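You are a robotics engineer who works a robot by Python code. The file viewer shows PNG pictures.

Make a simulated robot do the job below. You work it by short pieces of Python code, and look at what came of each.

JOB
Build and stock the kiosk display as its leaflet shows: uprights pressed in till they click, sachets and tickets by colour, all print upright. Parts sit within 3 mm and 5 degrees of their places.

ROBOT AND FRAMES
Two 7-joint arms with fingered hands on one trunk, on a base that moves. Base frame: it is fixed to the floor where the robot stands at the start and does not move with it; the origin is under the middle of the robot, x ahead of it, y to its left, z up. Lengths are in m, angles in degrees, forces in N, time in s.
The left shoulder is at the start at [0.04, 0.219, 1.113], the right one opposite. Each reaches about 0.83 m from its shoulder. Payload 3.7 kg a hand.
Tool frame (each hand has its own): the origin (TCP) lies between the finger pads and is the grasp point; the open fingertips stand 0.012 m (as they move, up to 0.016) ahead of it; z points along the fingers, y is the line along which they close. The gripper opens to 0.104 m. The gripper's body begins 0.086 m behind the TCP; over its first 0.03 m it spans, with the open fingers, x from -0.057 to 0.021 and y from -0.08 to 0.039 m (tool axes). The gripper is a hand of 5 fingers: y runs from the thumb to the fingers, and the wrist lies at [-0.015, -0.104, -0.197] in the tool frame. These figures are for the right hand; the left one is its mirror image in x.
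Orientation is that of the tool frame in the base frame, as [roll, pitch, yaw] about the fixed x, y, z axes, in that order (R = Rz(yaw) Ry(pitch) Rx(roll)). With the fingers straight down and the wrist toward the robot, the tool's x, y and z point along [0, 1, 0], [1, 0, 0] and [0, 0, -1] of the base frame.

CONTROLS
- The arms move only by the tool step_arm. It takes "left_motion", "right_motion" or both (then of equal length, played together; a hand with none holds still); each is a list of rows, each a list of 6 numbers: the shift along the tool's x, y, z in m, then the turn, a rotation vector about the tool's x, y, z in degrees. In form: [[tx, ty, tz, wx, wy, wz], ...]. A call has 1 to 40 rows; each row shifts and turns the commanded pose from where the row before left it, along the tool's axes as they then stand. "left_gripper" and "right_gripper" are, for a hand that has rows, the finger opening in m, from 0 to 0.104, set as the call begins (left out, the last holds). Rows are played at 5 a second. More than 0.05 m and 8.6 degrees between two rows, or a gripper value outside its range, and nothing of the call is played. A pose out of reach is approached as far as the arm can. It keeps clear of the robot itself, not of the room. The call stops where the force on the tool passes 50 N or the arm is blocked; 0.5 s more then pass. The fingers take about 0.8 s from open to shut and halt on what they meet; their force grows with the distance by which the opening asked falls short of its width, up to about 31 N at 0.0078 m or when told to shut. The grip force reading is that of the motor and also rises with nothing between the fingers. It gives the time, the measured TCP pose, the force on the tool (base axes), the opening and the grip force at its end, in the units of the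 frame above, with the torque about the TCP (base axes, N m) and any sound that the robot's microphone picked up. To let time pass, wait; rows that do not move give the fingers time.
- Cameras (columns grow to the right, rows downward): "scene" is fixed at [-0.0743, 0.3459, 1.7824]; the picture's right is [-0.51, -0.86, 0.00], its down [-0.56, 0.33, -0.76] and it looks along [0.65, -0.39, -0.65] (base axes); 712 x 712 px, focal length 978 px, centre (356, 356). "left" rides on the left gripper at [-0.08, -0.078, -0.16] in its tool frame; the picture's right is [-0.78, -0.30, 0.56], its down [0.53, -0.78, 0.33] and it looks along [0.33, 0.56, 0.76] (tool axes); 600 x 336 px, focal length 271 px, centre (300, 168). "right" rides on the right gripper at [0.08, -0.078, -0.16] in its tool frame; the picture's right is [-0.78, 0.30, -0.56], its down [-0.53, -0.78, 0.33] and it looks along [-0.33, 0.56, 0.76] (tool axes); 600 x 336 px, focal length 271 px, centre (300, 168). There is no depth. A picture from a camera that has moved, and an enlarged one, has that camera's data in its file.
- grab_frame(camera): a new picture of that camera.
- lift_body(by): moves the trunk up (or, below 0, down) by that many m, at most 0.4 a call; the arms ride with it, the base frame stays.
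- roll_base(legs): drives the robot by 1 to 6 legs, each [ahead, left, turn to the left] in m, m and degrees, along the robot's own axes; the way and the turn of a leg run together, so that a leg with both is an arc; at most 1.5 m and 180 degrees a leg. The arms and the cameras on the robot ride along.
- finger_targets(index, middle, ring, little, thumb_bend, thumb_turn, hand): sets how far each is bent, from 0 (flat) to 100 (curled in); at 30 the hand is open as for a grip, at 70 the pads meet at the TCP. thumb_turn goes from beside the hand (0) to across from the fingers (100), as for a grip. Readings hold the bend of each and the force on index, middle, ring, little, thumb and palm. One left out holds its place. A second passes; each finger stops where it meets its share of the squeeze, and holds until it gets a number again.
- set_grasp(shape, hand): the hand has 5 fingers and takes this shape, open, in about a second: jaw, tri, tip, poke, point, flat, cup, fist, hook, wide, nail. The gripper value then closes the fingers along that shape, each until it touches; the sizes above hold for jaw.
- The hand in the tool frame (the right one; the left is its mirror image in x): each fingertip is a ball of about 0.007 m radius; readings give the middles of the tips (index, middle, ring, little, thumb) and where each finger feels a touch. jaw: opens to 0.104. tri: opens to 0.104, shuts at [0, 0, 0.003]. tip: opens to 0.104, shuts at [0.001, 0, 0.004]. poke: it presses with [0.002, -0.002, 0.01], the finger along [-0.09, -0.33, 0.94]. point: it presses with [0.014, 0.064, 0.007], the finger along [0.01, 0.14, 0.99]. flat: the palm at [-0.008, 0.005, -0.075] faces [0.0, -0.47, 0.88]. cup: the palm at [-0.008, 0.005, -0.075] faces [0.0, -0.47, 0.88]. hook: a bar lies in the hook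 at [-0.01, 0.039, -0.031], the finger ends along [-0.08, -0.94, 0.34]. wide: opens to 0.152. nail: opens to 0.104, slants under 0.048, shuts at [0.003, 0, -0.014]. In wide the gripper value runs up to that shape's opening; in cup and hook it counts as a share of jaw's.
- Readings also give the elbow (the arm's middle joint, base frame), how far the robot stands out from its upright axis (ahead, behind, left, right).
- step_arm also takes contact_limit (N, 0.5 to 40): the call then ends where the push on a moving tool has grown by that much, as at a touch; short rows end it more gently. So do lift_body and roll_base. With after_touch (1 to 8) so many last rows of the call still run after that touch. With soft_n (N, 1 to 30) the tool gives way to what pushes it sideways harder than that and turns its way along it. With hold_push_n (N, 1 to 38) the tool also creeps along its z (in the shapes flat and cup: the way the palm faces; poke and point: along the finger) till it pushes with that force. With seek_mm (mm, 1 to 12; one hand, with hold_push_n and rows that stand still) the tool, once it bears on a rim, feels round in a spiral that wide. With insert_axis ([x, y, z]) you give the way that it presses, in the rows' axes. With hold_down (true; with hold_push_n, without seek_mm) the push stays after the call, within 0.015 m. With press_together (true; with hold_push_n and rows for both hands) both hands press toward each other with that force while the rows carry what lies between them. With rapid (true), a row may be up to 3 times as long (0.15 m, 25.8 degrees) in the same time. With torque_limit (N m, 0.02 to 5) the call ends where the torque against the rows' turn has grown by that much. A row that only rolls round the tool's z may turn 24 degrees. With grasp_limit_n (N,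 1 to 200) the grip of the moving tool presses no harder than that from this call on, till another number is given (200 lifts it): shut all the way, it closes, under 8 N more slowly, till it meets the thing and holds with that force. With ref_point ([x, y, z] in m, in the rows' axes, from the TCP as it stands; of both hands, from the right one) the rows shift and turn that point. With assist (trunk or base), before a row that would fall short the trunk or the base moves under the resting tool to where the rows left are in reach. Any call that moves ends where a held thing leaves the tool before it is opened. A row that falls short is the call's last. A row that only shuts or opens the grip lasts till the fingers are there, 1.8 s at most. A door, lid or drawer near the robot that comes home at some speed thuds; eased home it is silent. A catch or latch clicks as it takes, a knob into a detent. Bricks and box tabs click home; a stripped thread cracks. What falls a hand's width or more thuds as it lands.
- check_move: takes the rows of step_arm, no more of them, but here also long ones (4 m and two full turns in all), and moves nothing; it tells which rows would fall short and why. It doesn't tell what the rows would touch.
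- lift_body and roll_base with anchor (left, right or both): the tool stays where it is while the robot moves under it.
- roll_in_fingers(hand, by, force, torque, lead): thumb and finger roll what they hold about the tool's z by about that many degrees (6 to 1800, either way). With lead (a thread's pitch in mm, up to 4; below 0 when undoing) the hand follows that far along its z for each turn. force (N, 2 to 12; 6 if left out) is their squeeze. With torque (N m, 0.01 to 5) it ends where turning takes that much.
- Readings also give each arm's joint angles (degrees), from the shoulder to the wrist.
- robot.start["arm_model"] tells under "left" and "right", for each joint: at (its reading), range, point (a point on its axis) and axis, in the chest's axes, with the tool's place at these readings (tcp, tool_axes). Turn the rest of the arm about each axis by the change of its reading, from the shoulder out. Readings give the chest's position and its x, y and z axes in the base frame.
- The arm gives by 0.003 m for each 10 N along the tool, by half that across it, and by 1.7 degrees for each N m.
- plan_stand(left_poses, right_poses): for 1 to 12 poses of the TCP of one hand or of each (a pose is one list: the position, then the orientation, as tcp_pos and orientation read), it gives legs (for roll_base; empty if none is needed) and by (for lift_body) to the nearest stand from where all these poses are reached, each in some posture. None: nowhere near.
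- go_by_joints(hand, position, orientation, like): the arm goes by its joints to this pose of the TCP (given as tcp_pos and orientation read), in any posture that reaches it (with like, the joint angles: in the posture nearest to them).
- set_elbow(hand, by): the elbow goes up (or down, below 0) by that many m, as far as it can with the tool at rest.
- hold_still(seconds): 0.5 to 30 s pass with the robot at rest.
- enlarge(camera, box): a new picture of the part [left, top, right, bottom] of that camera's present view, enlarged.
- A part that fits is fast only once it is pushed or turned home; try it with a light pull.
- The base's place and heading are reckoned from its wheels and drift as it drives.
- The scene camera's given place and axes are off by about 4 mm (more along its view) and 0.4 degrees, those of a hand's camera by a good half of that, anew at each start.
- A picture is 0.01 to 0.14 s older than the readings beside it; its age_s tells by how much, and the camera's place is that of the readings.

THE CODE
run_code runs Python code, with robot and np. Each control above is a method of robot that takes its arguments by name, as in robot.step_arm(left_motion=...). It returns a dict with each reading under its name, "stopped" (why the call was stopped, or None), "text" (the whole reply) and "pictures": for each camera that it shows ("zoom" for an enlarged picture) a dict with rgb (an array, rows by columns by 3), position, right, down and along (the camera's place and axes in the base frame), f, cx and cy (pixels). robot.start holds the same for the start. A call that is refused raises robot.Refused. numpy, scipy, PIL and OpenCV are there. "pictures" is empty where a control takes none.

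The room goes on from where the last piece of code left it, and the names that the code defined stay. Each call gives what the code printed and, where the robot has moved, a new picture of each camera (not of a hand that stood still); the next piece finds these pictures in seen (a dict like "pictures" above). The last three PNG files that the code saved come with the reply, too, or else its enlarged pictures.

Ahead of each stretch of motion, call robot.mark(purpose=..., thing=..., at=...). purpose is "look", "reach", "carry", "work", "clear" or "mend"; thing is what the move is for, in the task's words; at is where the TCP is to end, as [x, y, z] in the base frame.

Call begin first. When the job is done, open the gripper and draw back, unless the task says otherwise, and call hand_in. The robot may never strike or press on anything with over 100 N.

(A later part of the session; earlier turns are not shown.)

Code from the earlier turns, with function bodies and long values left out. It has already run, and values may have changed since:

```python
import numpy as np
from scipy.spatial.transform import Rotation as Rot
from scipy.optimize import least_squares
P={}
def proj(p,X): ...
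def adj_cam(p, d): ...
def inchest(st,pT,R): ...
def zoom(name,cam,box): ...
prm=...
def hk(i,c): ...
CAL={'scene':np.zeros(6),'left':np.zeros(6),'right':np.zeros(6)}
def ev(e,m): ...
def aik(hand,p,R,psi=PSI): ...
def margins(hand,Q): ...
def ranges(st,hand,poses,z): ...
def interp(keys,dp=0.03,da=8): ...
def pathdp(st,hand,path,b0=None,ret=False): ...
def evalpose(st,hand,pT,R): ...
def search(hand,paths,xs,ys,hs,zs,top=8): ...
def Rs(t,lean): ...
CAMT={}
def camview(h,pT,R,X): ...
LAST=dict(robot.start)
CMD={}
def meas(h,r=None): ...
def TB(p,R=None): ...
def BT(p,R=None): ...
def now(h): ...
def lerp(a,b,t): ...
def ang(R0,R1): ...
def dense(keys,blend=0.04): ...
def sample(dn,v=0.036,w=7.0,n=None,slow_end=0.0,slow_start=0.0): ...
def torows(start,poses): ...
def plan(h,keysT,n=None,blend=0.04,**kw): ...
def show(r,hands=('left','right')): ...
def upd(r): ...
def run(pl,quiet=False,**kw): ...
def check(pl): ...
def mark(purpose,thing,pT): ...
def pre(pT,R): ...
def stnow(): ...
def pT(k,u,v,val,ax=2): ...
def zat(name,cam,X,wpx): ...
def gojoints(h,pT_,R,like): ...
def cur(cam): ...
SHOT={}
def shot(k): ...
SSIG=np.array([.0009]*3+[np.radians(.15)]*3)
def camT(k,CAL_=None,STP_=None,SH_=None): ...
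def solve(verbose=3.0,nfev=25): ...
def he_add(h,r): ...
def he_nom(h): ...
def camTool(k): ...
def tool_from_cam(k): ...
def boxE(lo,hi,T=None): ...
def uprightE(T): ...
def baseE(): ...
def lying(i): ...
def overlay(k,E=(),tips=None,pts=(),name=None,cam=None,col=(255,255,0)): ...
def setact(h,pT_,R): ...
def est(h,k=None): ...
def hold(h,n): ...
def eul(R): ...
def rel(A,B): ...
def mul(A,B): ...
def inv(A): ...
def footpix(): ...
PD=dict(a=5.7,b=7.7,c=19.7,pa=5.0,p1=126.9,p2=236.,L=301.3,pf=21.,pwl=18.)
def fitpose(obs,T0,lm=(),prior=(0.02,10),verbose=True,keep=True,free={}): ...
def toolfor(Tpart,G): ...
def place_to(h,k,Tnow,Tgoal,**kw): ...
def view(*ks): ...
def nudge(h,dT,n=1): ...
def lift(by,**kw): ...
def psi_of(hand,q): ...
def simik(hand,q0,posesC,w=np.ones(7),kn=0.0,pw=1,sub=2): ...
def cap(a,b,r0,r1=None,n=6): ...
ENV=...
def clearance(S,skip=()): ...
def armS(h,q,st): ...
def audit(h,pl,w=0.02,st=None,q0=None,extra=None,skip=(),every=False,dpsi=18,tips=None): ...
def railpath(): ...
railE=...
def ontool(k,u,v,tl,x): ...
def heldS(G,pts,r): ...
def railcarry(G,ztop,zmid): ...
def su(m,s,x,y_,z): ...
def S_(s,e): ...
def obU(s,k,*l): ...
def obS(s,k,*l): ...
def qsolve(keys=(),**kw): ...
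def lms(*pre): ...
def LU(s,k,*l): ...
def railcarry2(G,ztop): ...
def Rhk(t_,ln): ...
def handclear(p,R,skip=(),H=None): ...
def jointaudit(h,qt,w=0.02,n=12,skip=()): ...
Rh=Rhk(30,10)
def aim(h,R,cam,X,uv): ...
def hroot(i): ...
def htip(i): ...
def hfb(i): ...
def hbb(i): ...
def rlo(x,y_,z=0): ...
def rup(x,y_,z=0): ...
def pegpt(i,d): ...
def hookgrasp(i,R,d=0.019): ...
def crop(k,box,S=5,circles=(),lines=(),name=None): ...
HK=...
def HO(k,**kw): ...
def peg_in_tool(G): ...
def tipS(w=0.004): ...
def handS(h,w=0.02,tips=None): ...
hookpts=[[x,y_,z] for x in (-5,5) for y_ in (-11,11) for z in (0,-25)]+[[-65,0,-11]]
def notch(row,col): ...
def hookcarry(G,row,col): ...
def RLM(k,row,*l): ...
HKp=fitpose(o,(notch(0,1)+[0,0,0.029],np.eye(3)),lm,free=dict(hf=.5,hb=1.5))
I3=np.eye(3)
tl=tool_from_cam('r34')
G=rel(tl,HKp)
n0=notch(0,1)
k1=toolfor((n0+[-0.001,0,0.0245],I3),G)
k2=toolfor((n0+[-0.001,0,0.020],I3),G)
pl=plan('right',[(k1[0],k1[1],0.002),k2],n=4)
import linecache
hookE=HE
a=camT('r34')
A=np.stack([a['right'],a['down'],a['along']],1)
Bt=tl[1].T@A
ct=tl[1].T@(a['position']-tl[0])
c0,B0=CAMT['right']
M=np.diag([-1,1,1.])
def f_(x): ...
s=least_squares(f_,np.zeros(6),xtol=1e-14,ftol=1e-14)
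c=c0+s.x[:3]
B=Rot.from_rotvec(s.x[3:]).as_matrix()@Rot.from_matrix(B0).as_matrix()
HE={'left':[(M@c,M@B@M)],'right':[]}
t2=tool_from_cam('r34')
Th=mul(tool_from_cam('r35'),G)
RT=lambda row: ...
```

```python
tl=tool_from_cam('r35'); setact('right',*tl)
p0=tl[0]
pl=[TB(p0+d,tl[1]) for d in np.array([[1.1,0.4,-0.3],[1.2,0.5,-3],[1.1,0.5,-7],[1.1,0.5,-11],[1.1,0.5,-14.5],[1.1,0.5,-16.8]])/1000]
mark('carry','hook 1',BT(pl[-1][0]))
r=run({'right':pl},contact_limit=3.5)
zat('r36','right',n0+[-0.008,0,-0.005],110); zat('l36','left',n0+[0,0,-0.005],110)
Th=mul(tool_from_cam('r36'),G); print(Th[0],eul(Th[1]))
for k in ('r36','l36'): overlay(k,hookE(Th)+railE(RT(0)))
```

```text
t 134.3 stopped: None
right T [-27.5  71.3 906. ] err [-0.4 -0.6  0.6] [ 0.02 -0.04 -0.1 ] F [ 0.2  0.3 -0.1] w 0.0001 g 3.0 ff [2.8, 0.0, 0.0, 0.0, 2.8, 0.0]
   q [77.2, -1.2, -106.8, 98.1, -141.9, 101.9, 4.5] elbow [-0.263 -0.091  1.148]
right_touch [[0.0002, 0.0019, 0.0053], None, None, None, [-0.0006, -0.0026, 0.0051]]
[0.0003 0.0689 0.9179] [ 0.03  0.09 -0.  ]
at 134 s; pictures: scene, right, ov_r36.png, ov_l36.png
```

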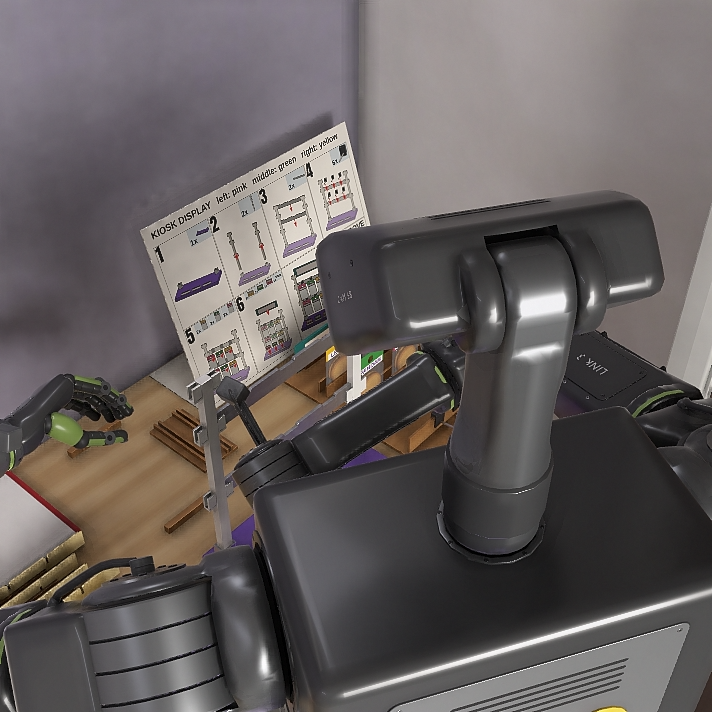

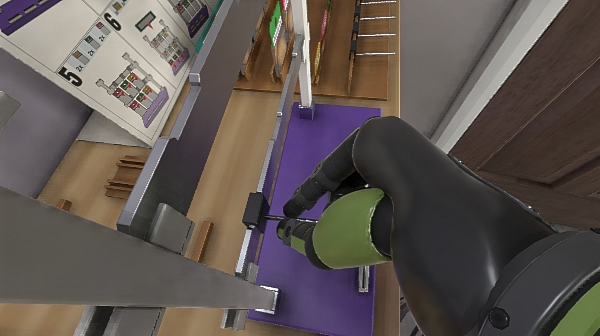

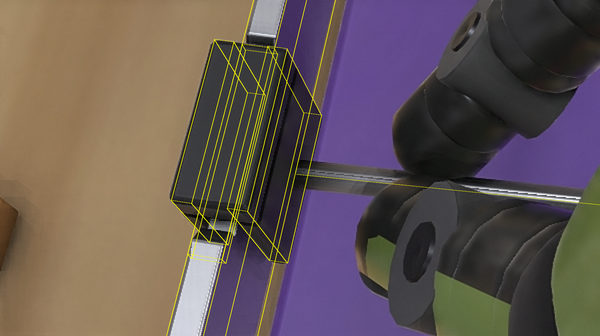

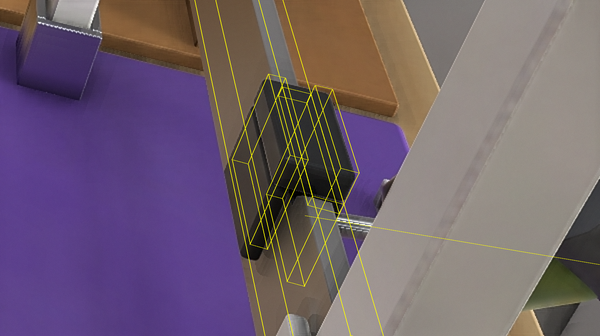

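```python
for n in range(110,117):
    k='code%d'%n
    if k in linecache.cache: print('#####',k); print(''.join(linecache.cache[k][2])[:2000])
view('r32','l32','r33')
```

```text
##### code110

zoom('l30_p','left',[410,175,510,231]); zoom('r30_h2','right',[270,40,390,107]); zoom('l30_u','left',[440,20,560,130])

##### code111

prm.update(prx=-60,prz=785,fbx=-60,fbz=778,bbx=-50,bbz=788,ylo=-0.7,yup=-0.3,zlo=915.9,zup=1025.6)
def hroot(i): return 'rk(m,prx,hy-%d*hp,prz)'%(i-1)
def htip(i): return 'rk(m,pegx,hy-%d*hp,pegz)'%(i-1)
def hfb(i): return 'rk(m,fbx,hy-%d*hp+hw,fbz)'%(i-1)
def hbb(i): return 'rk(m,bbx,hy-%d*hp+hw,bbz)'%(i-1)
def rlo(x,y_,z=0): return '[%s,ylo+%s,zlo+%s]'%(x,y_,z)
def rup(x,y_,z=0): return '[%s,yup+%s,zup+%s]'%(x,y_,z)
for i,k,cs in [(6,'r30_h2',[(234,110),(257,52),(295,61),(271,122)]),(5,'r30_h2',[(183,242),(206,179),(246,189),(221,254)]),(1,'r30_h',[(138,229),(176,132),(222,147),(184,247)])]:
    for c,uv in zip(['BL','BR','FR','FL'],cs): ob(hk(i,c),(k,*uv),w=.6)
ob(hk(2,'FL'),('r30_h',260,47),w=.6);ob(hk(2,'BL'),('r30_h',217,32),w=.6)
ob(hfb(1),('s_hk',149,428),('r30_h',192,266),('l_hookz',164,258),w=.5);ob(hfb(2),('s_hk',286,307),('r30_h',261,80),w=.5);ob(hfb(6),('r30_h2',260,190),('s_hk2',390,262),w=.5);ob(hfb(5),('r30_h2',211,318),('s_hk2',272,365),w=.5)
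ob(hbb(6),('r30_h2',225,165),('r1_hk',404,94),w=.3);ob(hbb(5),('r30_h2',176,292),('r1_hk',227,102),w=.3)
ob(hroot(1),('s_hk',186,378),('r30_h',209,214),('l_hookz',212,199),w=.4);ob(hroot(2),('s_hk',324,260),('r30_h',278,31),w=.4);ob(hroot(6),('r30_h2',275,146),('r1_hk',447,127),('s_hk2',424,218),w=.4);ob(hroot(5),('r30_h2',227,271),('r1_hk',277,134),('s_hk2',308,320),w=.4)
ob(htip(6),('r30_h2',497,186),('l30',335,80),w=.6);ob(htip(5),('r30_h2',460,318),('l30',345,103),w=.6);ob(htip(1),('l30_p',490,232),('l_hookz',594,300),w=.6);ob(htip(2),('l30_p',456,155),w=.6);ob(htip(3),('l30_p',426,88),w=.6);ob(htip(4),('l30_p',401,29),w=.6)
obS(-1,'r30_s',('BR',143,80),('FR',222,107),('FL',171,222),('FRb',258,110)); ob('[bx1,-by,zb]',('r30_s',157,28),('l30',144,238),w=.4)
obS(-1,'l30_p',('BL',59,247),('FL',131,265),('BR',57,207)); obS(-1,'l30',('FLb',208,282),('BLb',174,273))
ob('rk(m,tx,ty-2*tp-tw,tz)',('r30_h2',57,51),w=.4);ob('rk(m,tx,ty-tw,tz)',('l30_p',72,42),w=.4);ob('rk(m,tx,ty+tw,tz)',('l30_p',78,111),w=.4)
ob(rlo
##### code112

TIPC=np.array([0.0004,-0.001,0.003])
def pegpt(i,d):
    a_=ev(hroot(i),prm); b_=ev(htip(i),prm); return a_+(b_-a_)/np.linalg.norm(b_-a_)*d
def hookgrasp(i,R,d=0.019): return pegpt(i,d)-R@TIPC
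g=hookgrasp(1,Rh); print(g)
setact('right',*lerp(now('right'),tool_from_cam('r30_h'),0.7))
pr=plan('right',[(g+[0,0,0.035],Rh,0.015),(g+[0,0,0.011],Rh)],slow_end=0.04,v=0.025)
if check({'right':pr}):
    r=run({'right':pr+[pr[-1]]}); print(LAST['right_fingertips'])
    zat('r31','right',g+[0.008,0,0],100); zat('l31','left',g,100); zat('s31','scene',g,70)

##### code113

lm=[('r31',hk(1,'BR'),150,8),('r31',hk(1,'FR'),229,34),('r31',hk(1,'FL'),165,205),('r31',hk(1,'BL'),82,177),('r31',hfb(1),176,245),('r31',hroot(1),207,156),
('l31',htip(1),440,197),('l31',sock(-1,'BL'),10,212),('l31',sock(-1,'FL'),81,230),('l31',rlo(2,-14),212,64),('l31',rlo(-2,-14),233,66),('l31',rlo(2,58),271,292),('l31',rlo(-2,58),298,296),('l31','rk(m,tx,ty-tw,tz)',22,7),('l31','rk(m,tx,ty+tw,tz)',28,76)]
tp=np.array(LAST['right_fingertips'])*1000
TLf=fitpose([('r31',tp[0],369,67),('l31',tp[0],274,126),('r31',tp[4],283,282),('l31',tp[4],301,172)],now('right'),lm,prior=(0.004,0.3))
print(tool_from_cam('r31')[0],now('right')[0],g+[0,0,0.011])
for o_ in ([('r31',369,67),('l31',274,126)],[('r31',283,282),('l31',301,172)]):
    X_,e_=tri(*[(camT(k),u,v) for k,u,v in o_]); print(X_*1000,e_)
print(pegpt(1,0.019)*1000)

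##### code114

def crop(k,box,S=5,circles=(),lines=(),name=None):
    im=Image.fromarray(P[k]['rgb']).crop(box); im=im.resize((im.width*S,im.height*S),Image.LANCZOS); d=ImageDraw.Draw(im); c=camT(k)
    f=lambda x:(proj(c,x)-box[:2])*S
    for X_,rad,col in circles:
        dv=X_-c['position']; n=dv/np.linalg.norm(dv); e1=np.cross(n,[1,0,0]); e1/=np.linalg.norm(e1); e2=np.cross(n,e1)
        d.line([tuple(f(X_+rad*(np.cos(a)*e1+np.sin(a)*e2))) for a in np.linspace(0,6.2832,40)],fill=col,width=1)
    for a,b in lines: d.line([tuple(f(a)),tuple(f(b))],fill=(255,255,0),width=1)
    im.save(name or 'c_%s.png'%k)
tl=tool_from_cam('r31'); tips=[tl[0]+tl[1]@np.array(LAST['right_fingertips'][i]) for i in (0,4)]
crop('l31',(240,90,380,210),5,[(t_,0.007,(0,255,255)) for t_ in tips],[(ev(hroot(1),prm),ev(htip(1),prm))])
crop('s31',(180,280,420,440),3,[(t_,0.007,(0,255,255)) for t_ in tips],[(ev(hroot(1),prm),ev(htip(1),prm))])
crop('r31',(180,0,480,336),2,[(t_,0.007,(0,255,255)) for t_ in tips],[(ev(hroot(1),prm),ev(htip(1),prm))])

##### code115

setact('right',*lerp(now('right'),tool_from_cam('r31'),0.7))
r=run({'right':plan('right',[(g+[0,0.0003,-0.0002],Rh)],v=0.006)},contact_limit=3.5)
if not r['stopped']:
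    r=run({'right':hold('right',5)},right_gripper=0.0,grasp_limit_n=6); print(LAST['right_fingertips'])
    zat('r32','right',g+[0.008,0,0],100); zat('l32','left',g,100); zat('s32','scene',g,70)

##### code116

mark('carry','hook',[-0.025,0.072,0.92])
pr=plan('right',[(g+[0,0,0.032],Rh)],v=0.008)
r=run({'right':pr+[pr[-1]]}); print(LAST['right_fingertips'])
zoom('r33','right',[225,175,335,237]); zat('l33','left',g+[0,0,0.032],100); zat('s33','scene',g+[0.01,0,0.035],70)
at 134 s; pictures: v_r32.png, v_l32.png, v_r33.png
```

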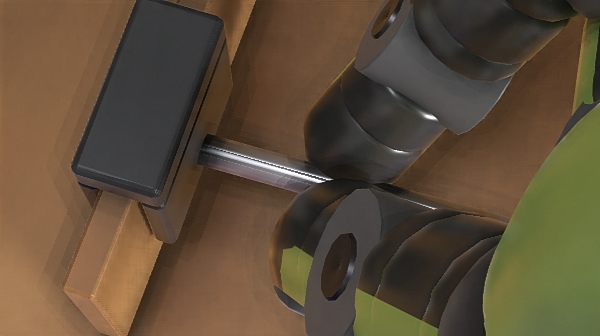

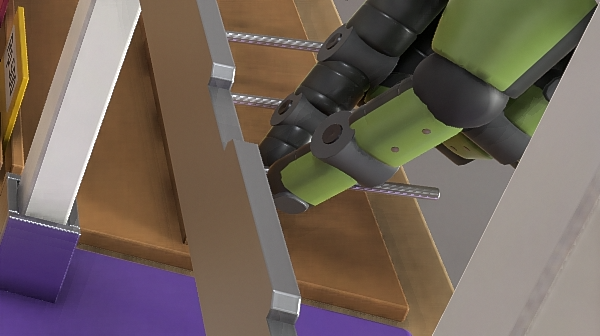

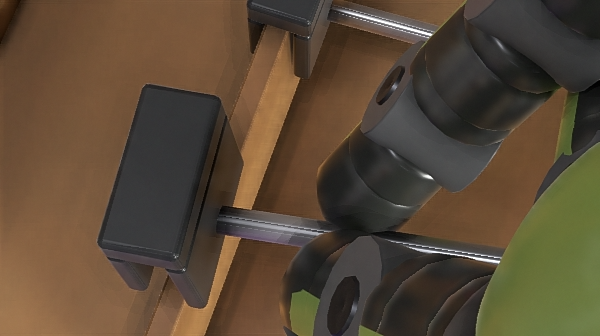

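```python
def addhook(row,col):
    n=notch(row,col)*1000
    ENV['hk%d%+d'%(row,col)]=([-5,n[1]-11,n[2]-23],[5,n[1]+11,n[2]+2]); ENV['pg%d%+d'%(row,col)]=([-66,n[1]-2,n[2]-19],[-5,n[1]+2,n[2]-7])
def hookrelease(back=0.035):
    s=BT(*CMD['right']); e=(s[0]-s[1][:,2]*back+[-0.004,0,0],s[1])
    return hold('right',2)+plan('right',[e],v=0.02),e
def hookreach(i,R,via):
    g=hookgrasp(i,R); 
    return plan('right',via+[(g+[0,0,0.04],R,0.02),(g+[0,0,0.011],R)],slow_end=0.05,v=0.036),g
addhook(0,1)
setact('right',*est('right','r36'))
pr,e=hookrelease(); audit('right',pr,w=0.016,skip=('pg0+1',),dpsi=10)
keep=CMD['right']; CMD['right']=pr[-1]
p2,g=hookreach(2,Rh,[(np.array([-0.085,0.0,0.945]),Rh,0.05),(np.array([-0.088,-0.215,0.90]),Rh,0.05)])
CMD['right']=keep
audit('right',pr+p2,w=0.016,skip=('rack','pg0+1'),dpsi=10); check({'right':pr+p2}); print(len(pr),len(p2),e[0])
```

```text
audit: joint margin (9, 5) end q [  80    1 -106  106 -138  105    7] psi 106 {'hand/hk0+1': (12, 0), 'hand/railLo': (14, 0), 'hand/upL': (19, 0), 'hand/railUp': (55, 0), 'arm/upL': (84, 1), 'arm/railUp': (99, 1)}
audit: joint margin (9, 5) end q [  75   39 -115   85 -148   51  -27] psi 110 {'hand/hk0+1': (12, 0), 'hand/railLo': (14, 0), 'hand/upL': (19, 0), 'hand/table': (22, 19), 'arm/door': (30, 14), 'hand/railUp': (55, 0)}
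{'right': 20} every row is in reach
6 14 [-0.0533  0.069   0.9331]
at 134 s; pictures: scene
```

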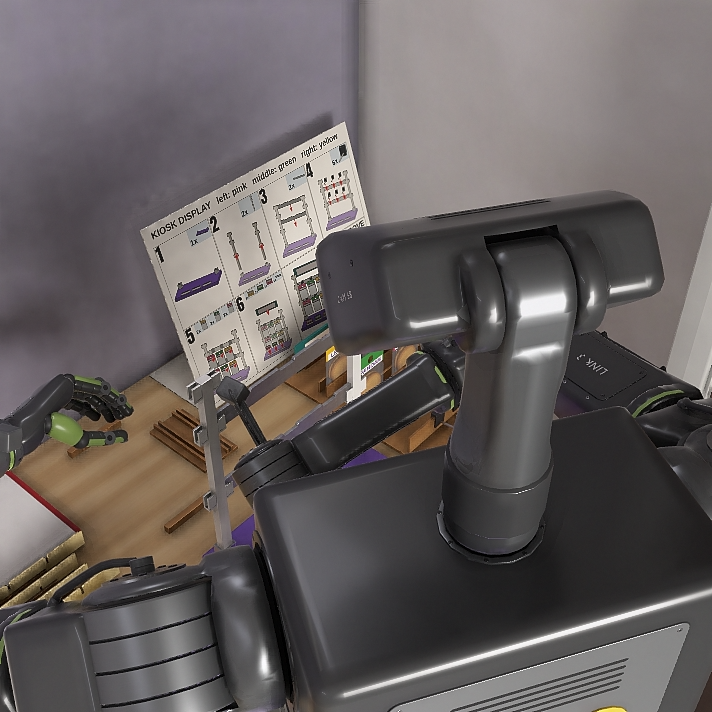

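```python
st=stnow(); print(st)
def scan(pT_,R,psis=(80,90,100,110,120,130,140)):
    r=aik('right',*inchest(st,pT_,R),np.radians(psis)); out=[]
    if r is None: return None
    for j,ps in enumerate(psis):
        c=clearance(armS('right',r[0][j,0],st)); k=min(c,key=c.get); out.append((ps,k,round(c[k]*1000),[round(x) for x in margins('right',r[0][j])[:2]]))
    return out
for nm,p_,R in [('via',[-0.088,-0.215,0.90],Rh),('via2',[-0.088,-0.19,0.86],Rh)]+[('h%d'%i,hookgrasp(i,R_),R_) for i,R_ in [(2,Rh),(3,Rhk(30,0)),(4,Rhk(25,0)),(5,Rhk(25,0)),(6,Rhk(25,0))]]:
    print(nm,scan(np.array(p_),R),handclear(p_,R,skip=('rack','table'),H=handS('right',0.016)))
```

```text
(np.float64(-0.4502868578733303), np.float64(0.256001481732209), np.float64(-32.03819415617118), np.float64(1.2207))
via [(80, 'door', 41, [39, 14]), (90, 'door', 31, [33, 18]), (100, 'door', 27, [26, 21]), (110, 'door', 29, [20, 24]), (120, 'door', 37, [12, 17]), (130, 'door', 51, [5, 6]), (140, 'door', 70, [-3, -3])] ('upR', 74)
via2 [(80, 'door', 53, [36, 8]), (90, 'door', 42, [29, 12]), (100, 'door', 36, [22, 16]), (110, 'door', 37, [14, 18]), (120, 'door', 44, [7, 18]), (130, 'door', 57, [-1, 8]), (140, 'door', 75, [-7, -1])] ('base', 70)
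h2 [(80, 'door', 65, [41, 6]), (90, 'door', 54, [34, 9]), (100, 'door', 47, [26, 12]), (110, 'door', 45, [19, 15]), (120, 'door', 48, [11, 17]), (130, 'door', 56, [3, 9]), (140, 'door', 69, [-6, -1])] ('base', 73)
h3 [(80, 'door', 69, [41, -4]), (90, 'door', 57, [34, -1]), (100, 'door', 50, [26, 2]), (110, 'door', 48, [19, 6]), (120, 'door', 50, [11, 8]), (130, 'door', 57, [3, 10]), (140, 'door', 69, [-5, 0])] ('upR', 85)
h4 [(80, 'door', 67, [52, 3]), (90, 'door', 57, [45, 7]), (100, 'door', 51, [39, 11]), (110, 'door', 49, [32, 15]), (120, 'door', 52, [22, 19]), (130, 'door', 58, [11, 11]), (140, 'door', 67, [1, 1])] ('upR', 107)
h5 [(80, 'door', 55, [57, 8]), (90, 'door', 52, [52, 12]), (100, 'door', 51, [46, 16]), (110, 'door', 51, [35, 20]), (120, 'door', 53, [23, 23]), (130, 'door', 57, [12, 12]), (140, 'door', 63, [1, 1])] ('wall', 63)
h6 [(80, 'door', 35, [43, 15]), (90, 'door', 33, [43, 20]), (100, 'door', 33, [43, 25]), (110, 'door', 34, [36, 30]), (120, 'door', 36, [25, 25]), (130, 'door', 40, [14, 14]), (140, 'door', 45, [3, 3])] ('wall', 18)
at 134 s; pictures: none, as the robot has not moved
```

```python
mark('clear','hook 1',e[0])
r=run({'right':pr},right_gripper=0.016,quiet=True); print(r['stopped'])
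zat('l37','left',n0+[-0.01,0,-0.005],130)
p2,g=hookreach(2,Rh,[(np.array([-0.08,0.0,0.94]),Rh,0.04),(np.array([-0.08,-0.20,0.865]),Rh,0.05)])
audit('right',p2,w=0.016,skip=('rack',),dpsi=10)
if check({'right':p2}) and not r['stopped']:
    mark('reach','hook 2',g)
    r=run({'right':p2+[p2[-1]]})
    zat('r38','right',g+[0.008,0,0],100); zat('l38','left',g,100)
    def pegcheck(k,i,name=None):
        tl=tool_from_cam(k if k[0]=='r' else 'r'+k[1:]); tips=[tl[0]+tl[1]@np.array(LAST['right_fingertips'][j]) for j in (0,4)]
        c=ev(hk(i,'BL'),prm)*0.5+ev(hk(i,'FR'),prm)*0.5
        crop(k,(0,0,600,336),2,[(t_,0.007,(0,255,255)) for t_ in tips],[(ev(hroot(i),prm),ev(htip(i),prm))]+boxE([-4.9,-10.8,-25],[4.9,10.8,0],(c,I3)),name=name)
    pegcheck('r38',2); pegcheck('l38',2); view('l37')
```

```text
None
audit: joint margin (15, 0) end q [  78   37 -121   85 -147   49  -23] psi 115 {'hand/pg0+1': (19, 0), 'hand/table': (22, 13), 'arm/door': (36, 9), 'hand/hk0+1': (46, 0), 'hand/railLo': (48, 0), 'hand/upL': (52, 0)}
{'right': 14} every row is in reach
t 139.8 stopped: None
right T [ -82.9 -248.7  802. ] err [-1.7 -0.1  2.2] [ 0.06 -0.21  0.12] F [ 0.4 -0.6 -0.4] w 0.014 g 0.2 ff [0.0, 0.0, 0.0, 0.0, 0.1, 0.0]
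   q [79.6, 37.7, -121.9, 86.5, -147.9, 50.0, -22.5] elbow [-0.414 -0.24   1.166]
at 140 s; pictures: scene, right, c_r38.png, c_l38.png, v_l37.png
```

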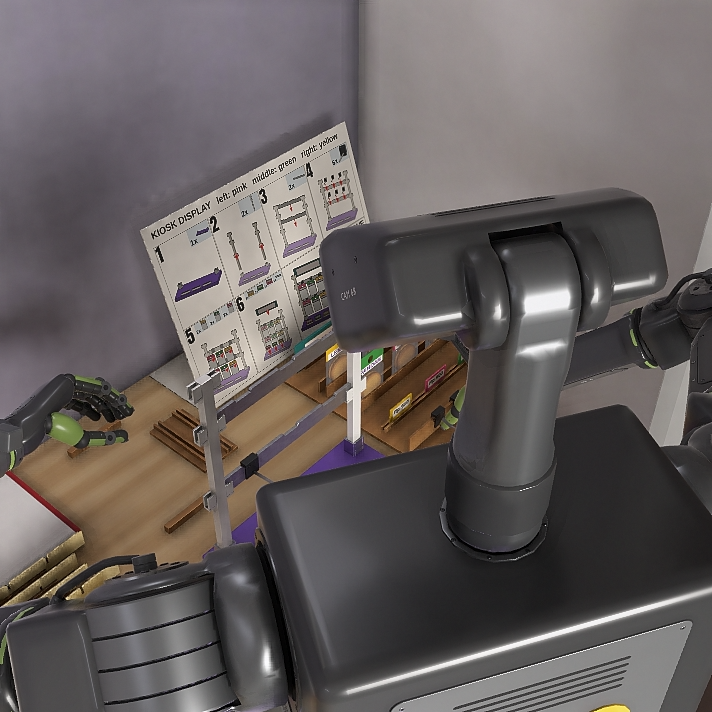

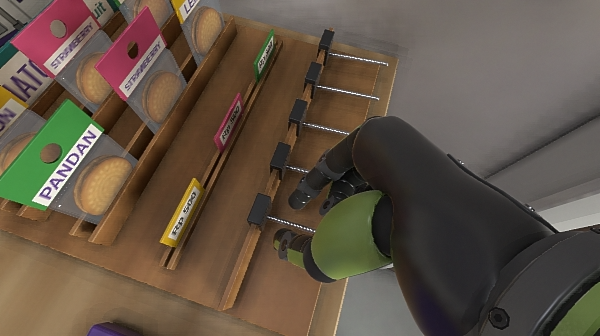

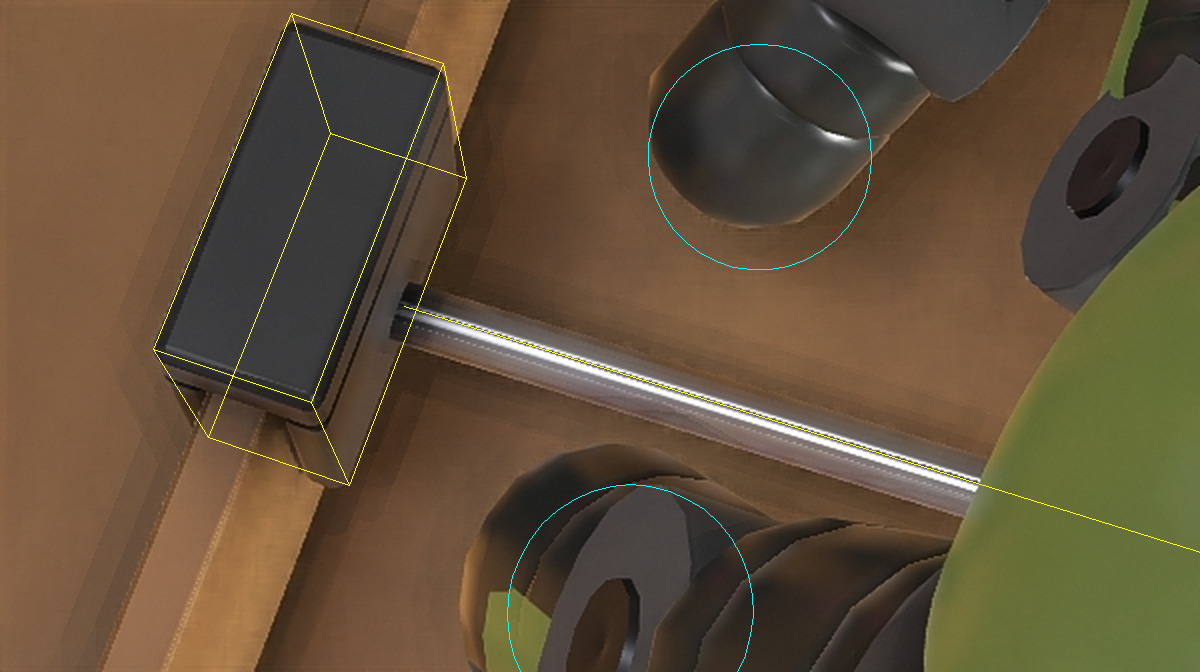

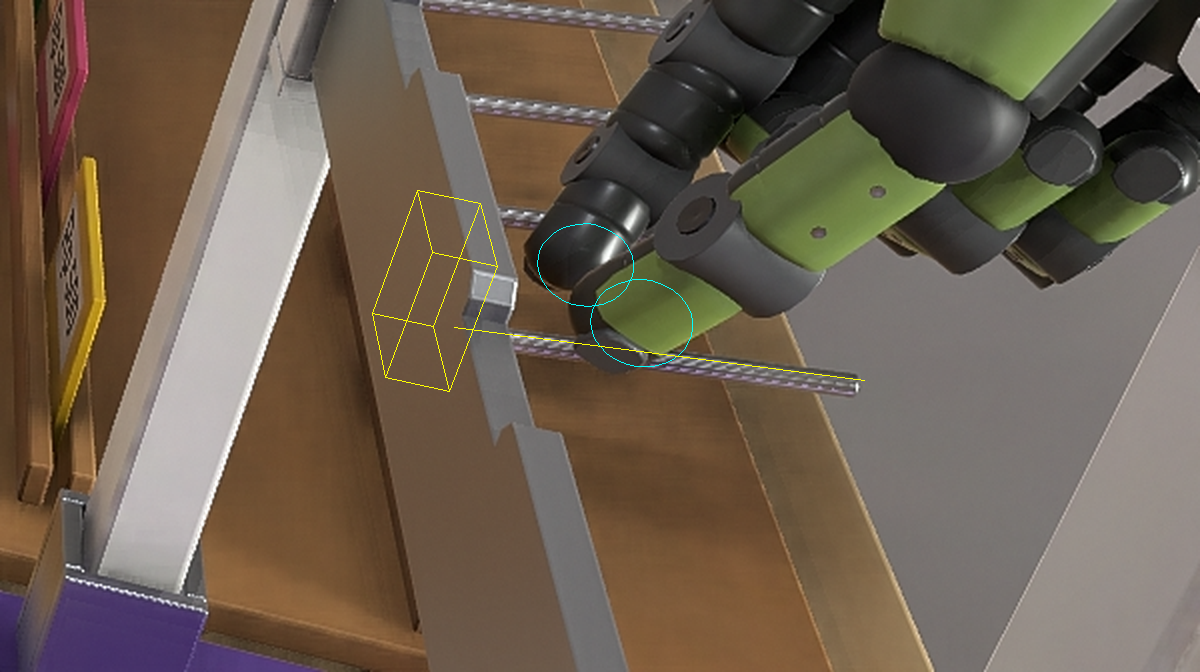

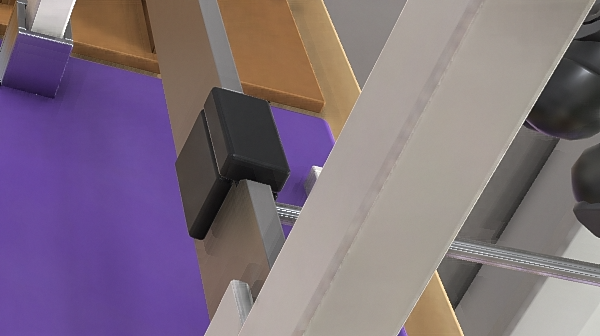

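```python
def hookpick(i,R,k,lm,deep=0.0006):
    """k: right picture at the pre-grasp; lm: landmarks in it"""
    if lm: fitpose([],(np.zeros(3),I3),lm) if False else shotfit(lm)
    tl=tool_from_cam(k); print('cam',tl[0]*1000,'read',now('right')[0]*1000)
    setact('right',*lerp(now('right'),tl,0.8)); g=hookgrasp(i,R)+R[:,2]*deep
    mark('reach','hook %d'%i,g)
    r=run({'right':plan('right',[(g,R)],v=0.006)},contact_limit=3.5,quiet=True)
    if r['stopped']: show(r,['right']); return None
    r=run({'right':hold('right',5)},right_gripper=0.0,grasp_limit_n=6); 
    return g
def shotfit(lm):
    ks=sorted(set(o[0] for o in lm)); shots=sorted(set(shot(k) for k in ks)-{('scene',)})
    LMx=[(k,ev(e,prm) if isinstance(e,str) else np.array(e,float)/1000,u,v) for k,e,u,v in lm]
    def res(x,raw=False):
        H={s:x[6*j:6*j+6]/1000 for j,s in enumerate(shots)}; Q={k:camT(k,SH_=H) for k in ks}
        r=[proj(Q[k],X_)-[u,v] for k,X_,u,v in LMx]
        if raw: return r,H
        return np.concatenate([np.concatenate(r)/1.5]+[H[s]/SSIG for s in shots])
    s=least_squares(res,np.zeros(6*len(shots)),method='lm'); rr,H=res(s.x,True); SHOT.update(H)
    print('shotfit rms %.1f'%np.sqrt(np.mean(np.square(rr))),{k[0]:((v[:3]*1000).round(1).tolist(),np.degrees(v[3:]).round(2).tolist()) for k,v in H.items()})
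    for o,e in zip(lm,rr):
        if np.abs(e).max()>4: print('   ',o,np.round(e,1))
lm=[('r38',hk(2,'BR'),146,8),('r38',hk(2,'FR'),222,33),('r38',hk(2,'FL'),157,203),('r38',hk(2,'BL'),77,175),('r38',hroot(2),203,156),('r38',hfb(2),172,245)]
g=hookpick(2,Rh,'r38',lm)
if g is not None and LAST['right_finger forces'][0]>1.5:
    mark('carry','hook 2',notch(0,0)+[-0.027,0,-0.01])
    pr=plan('right',[(g+[0,0,0.032],Rh)],v=0.008)
    r=run({'right':pr+[pr[-1]]})
    zoom('r39','right',[225,175,335,237]); zat('l39','left',g+[0,0,0.032],100); zat('s39','scene',g+[0.01,0,0.035],70)
```

```text
shotfit rms 0.8 {'right': ([-0.0, 0.1, 0.2], [0.07, -0.02, 0.02])}
cam [ -81.7363 -247.9683  800.755 ] read [ -82.9049 -248.6716  802.    ]
t 142.8 stopped: None
right T [ -79.6 -250.2  788.1] err [ 1.3 -1.7 -0.2] [-0.25  0.22  0.02] F [1.3 0.4 0.9] w 0.0002 g 5.8 ff [5.9, 0.0, 0.0, 0.1, 6.1, 0.0]
   q [78.0, 36.3, -121.9, 83.9, -148.3, 49.2, -22.5] elbow [-0.413 -0.239  1.157]
right_touch [[0.001, 0.0007, 0.0052], None, None, None, [-0.0007, -0.0028, 0.0037]]
t 144.3 stopped: None
right T [ -81.3 -248.1  819.3] err [-0.4  0.4 -1. ] [-0.25  0.22  0.02] F [-0.1 -0.9  0.2] w 0.0002 g 2.9 ff [3.0, 0.1, 0.0, 0.0, 3.0, 0.0]
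   q [82.1, 38.1, -122.3, 88.4, -145.8, 51.4, -23.9] elbow [-0.419 -0.242  1.182]
right_touch [[0.0003, 0.0009, 0.0041], None, None, None, [-0.0012, -0.0038, 0.0046]]
at 144 s; pictures: scene, right, 404_zoom.png, 406_zoom.png, 408_zoom.png
```

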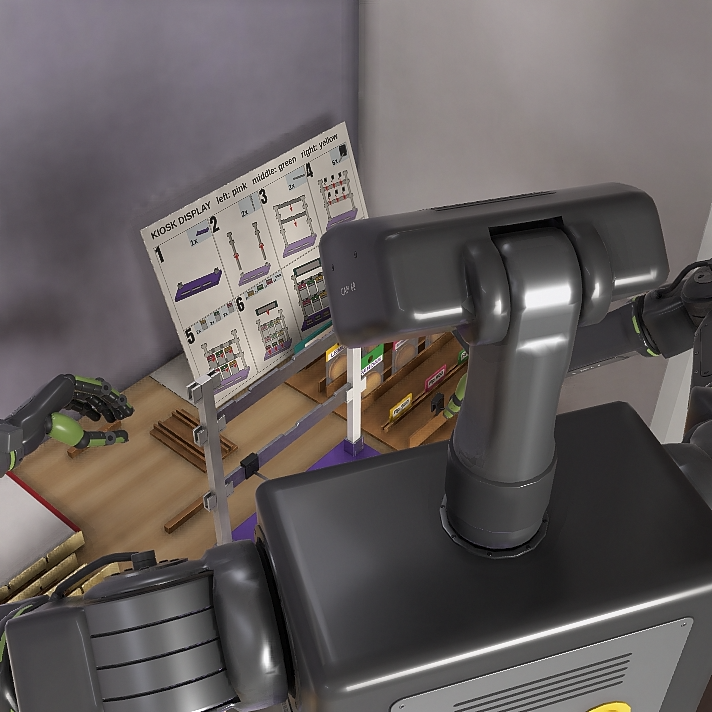

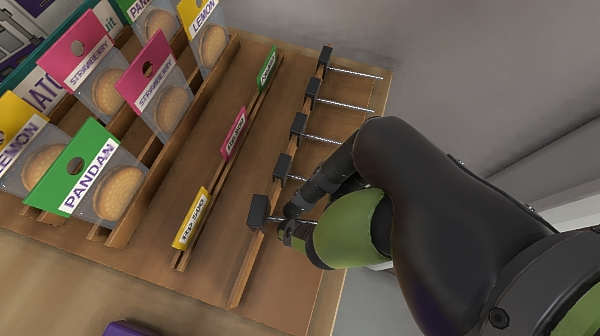

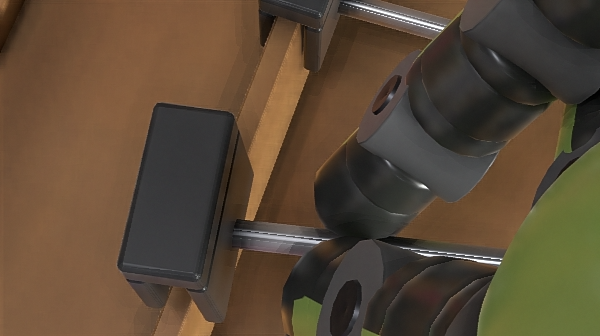

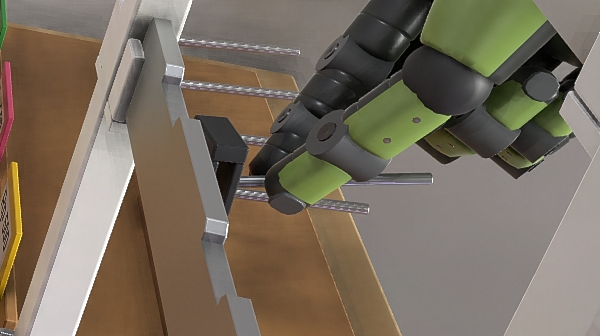

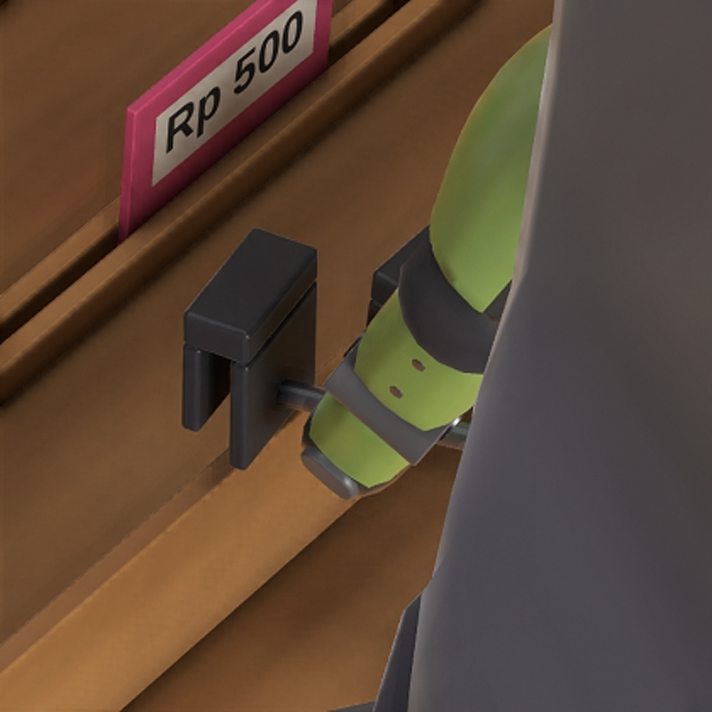

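```python
o=HO('r39',BR=(156,102),FR=(236,112),FL=(200,282),BL=(117,267),fb=(221,324),bb=(156,312),root=(235,234),fbr=(253,172))+HO('s39',BR=(254,227),FR=(318,250),FL=(248,335),BL=(184,312),fb=(243,471),bb=(184,427),root=(281,393))+HO('l39',tip=(432,178),FL=(248,146),FR=(227,118))
lm=[('l39',htip(3),368,209),('l39',htip(6),299,52),('r39',hfb(3),316,71),('r39',hroot(3),341,5)]
def hook0(i,dz=0.032): return (ev(hk(i,'BL'),prm)*0.5+ev(hk(i,'FR'),prm)*0.5+[0,0,dz],I3)
HKp=fitpose(o,hook0(2),lm,free=dict(hb=1))
tl=tool_from_cam('r39'); G=rel(tl,HKp); print(peg_in_tool(G))
setact('right',*lerp(now('right'),tl,0.7))
pr,hov=hookcarry(G,0,0); audit('right',pr,w=0.002,extra=heldS(G,hookpts,0.0005),skip=('rack',),dpsi=10); check({'right':pr}); print(eul(hov[1]@Rh.T))
```

```text
fit p [ -55.3 -243.6  831.6] eul [1.29 3.34 9.73] rms 1.8 sd [0.16 0.23 0.27] [0.31 0.28 0.3 ] {'hb': 21.5}
    ('r39', 'hd,hw,-hb', 156, 312) [-6.6 -2.5]
(np.float64(0.01802432754808826), array([-0.0005,  0.0008,  0.0007]))
audit: joint margin (18, 0) end q [  85    7 -108   99 -132   93    0] psi 111 {'held/railLo': (2, 12), 'hand/railLo': (16, 13), 'arm/door': (33, 2), 'hand/railUp': (36, 13), 'held/upR': (41, 6), 'held/table': (44, 0)}
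{'right': 14} every row is in reach
[-0.93 -3.28 -9.69]
at 144 s; pictures: scene
```

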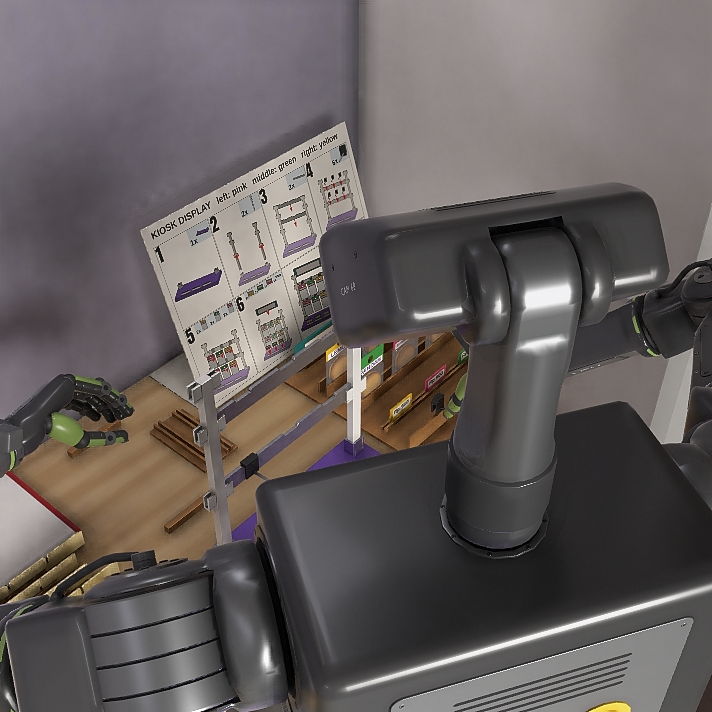

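```python
mark('carry','hook 2',hov[0])
r=run({'right':pr+[pr[-1]]})
n0=notch(0,0); c0=n0+[0,0,0.012]
zat('r40','right',c0+[-0.005,0,0.004],110); zat('l40','left',c0+[-0.005,0,0],100)
Th=mul(tool_from_cam('r40'),G); print(Th[0],eul(Th[1]))
def hookE(T): return boxE([-4.9,-10.8,-25],[4.9,10.8,0],T)+[(T[0]+T[1]@ev(HK['root'],PD),T[0]+T[1]@ev(HK['tip'],PD))]
def railTop(row):
    T=RT(row); E=[]
    for x in (-2,2):
        pts=[(-115,0)]+sum([[(c-14,0),(c-14,-3),(c+14,-3),(c+14,0)] for c in (-72,0,72)],[])+[(115,0)]
        Q=[T[0]+np.array([x,y_,z])/1000 for y_,z in pts]; E+=list(zip(Q[:-1],Q[1:]))
    return E
for k in ('r40','l40'): crop(k,(0,0,600,336),2,lines=hookE(Th)+railTop(0))
```

```text
t 147.5 stopped: None
right T [-25.   -0.6 930.6] err [ 0.3  0.4 -0.4] [ 0.16 -0.09 -0.07] F [0.2 0.6 0.5] w 0.0002 g 2.9 ff [2.9, 0.0, 0.0, 0.0, 2.9, 0.0]
   q [86.4, 8.0, -108.7, 100.5, -132.5, 94.1, -0.2] elbow [-0.283 -0.14   1.198]
right_touch [[-0.0004, 0.0005, 0.0048], None, None, None, [-0.0008, -0.0037, 0.0046]]
[-0.0001 -0.0007  0.9445] [ 0.08 -0.15 -0.04]
at 148 s; pictures: scene, right, c_r40.png, c_l40.png
```

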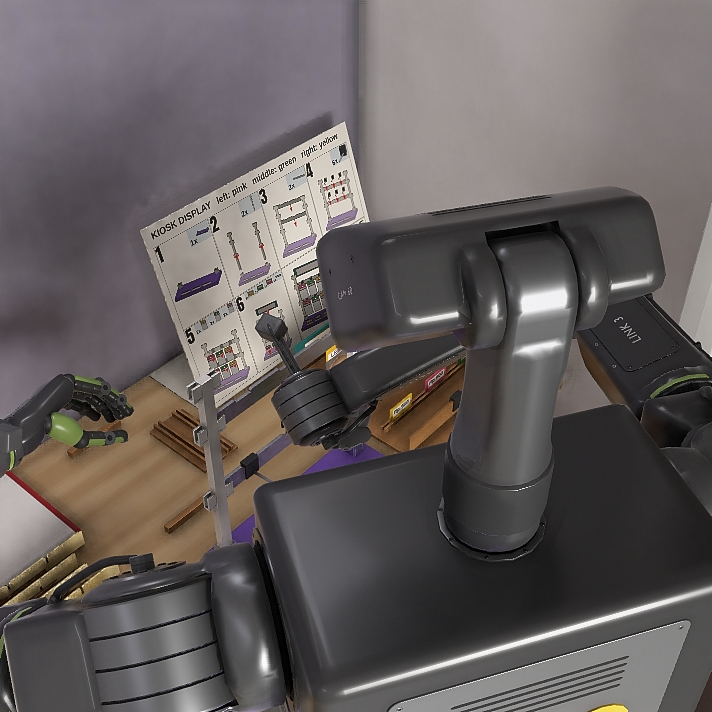

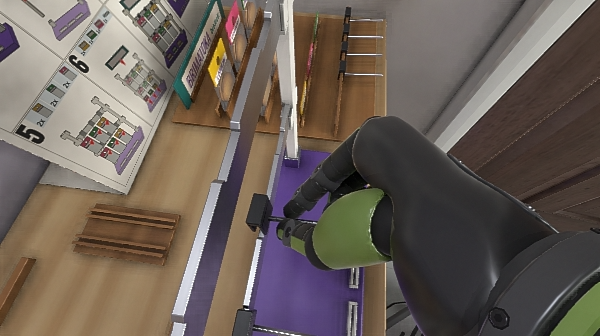

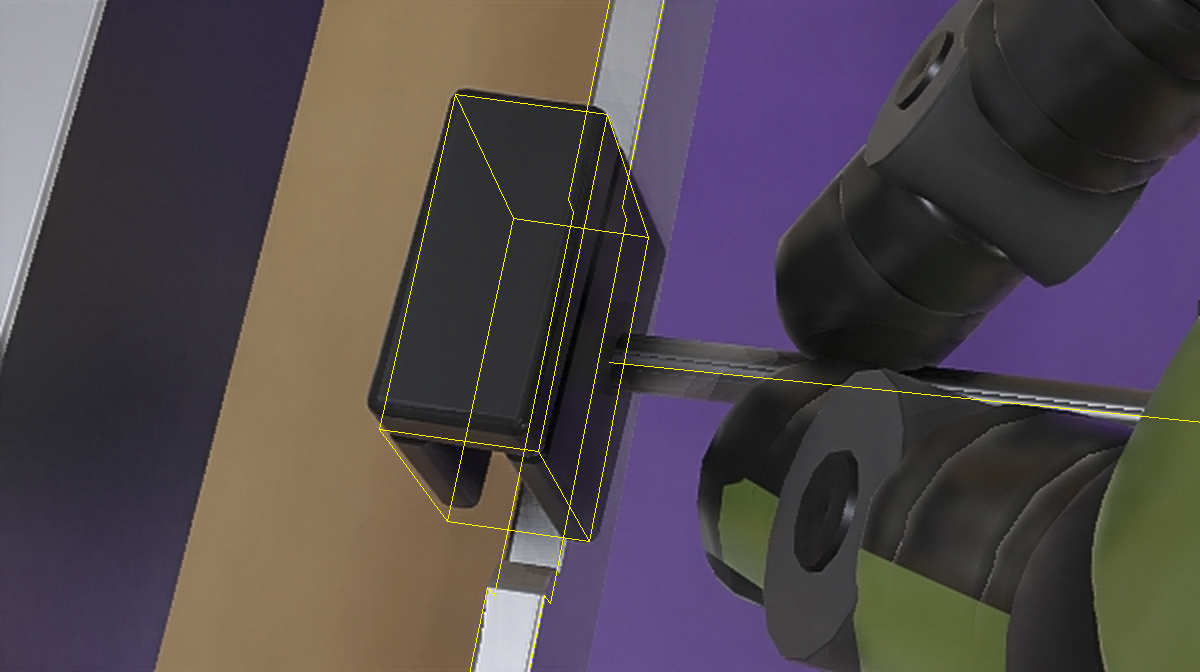

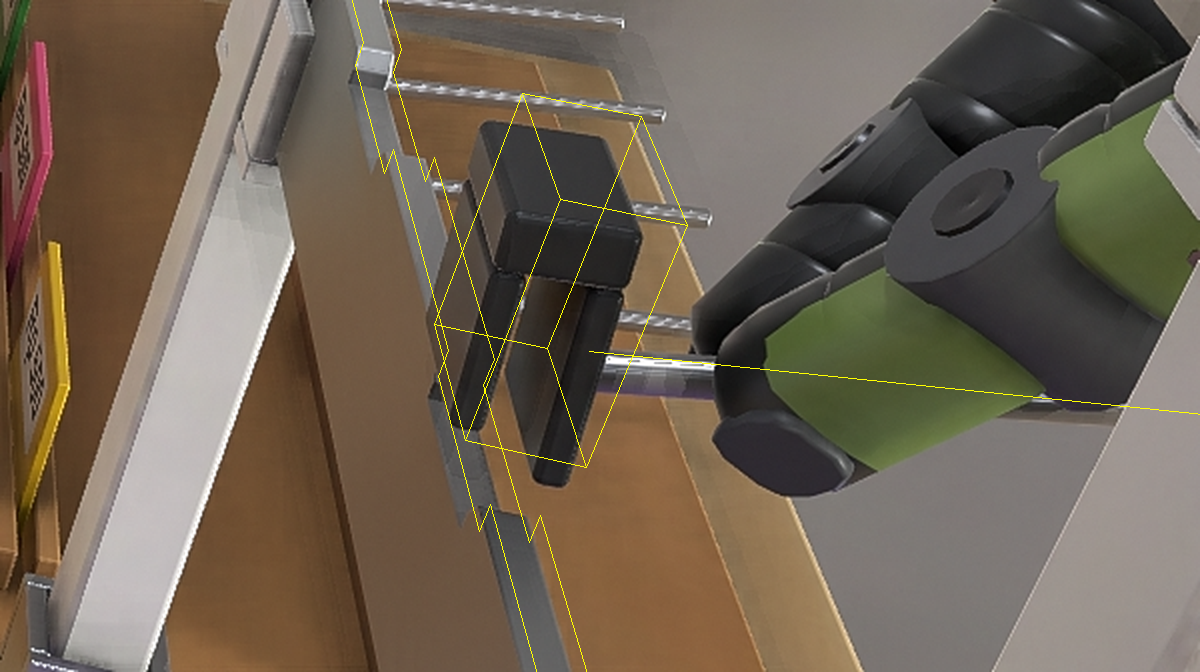

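```python
def h2(l): return [(k,e,u/2,v/2) for k,e,u,v in l]
o=h2(HO('r40',BR=(455,88),FR=(605,106),FL=(524,433),BL=(367,408),fb=(596,540),root=(622,364),fbr=(665,247))+HO('l40',BR=(483,121),FR=(601,130),FL=(643,228),BL=(510,211),fb=(565,490),bb=(450,426)))
lm=h2(RLM('r40',0,(2,14,487,588),(-2,14,545,596))+RLM('l40',0,(2,14,480,509),(-2,14,526,515),(2,-14,428,396),(2,-58,390,155),(-2,-58,426,159),(2,-86,358,48),(-2,-86,392,50))+[('l40',htip(4),712,217),('l40',htip(5),665,115),('l40',htip(6),624,22)])
HKp=fitpose(o,Th,lm,free=dict(hb=.5)); print(n0)
for k in ('r40','l40'): crop(k,(0,0,600,336),2,lines=hookE(HKp)+railTop(0))
```

```text
fit p [  1.3  -2.4 942.5] eul [ 2.56  4.08 -1.72] rms 3.2 sd [0.12 0.2  0.21] [0.35 0.33 0.35] {'hb': 21.4}
    ('l40', '[-2,ylo+14,zlo+0]', 263.0, 257.5) [0.2 4.8]
    ('l40', '[2,ylo+-14,zlo+0]', 214.0, 198.0) [  3.9 -18.7]
[ 0.     -0.0007  0.9155]
at 148 s; pictures: c_r40.png, c_l40.png
```

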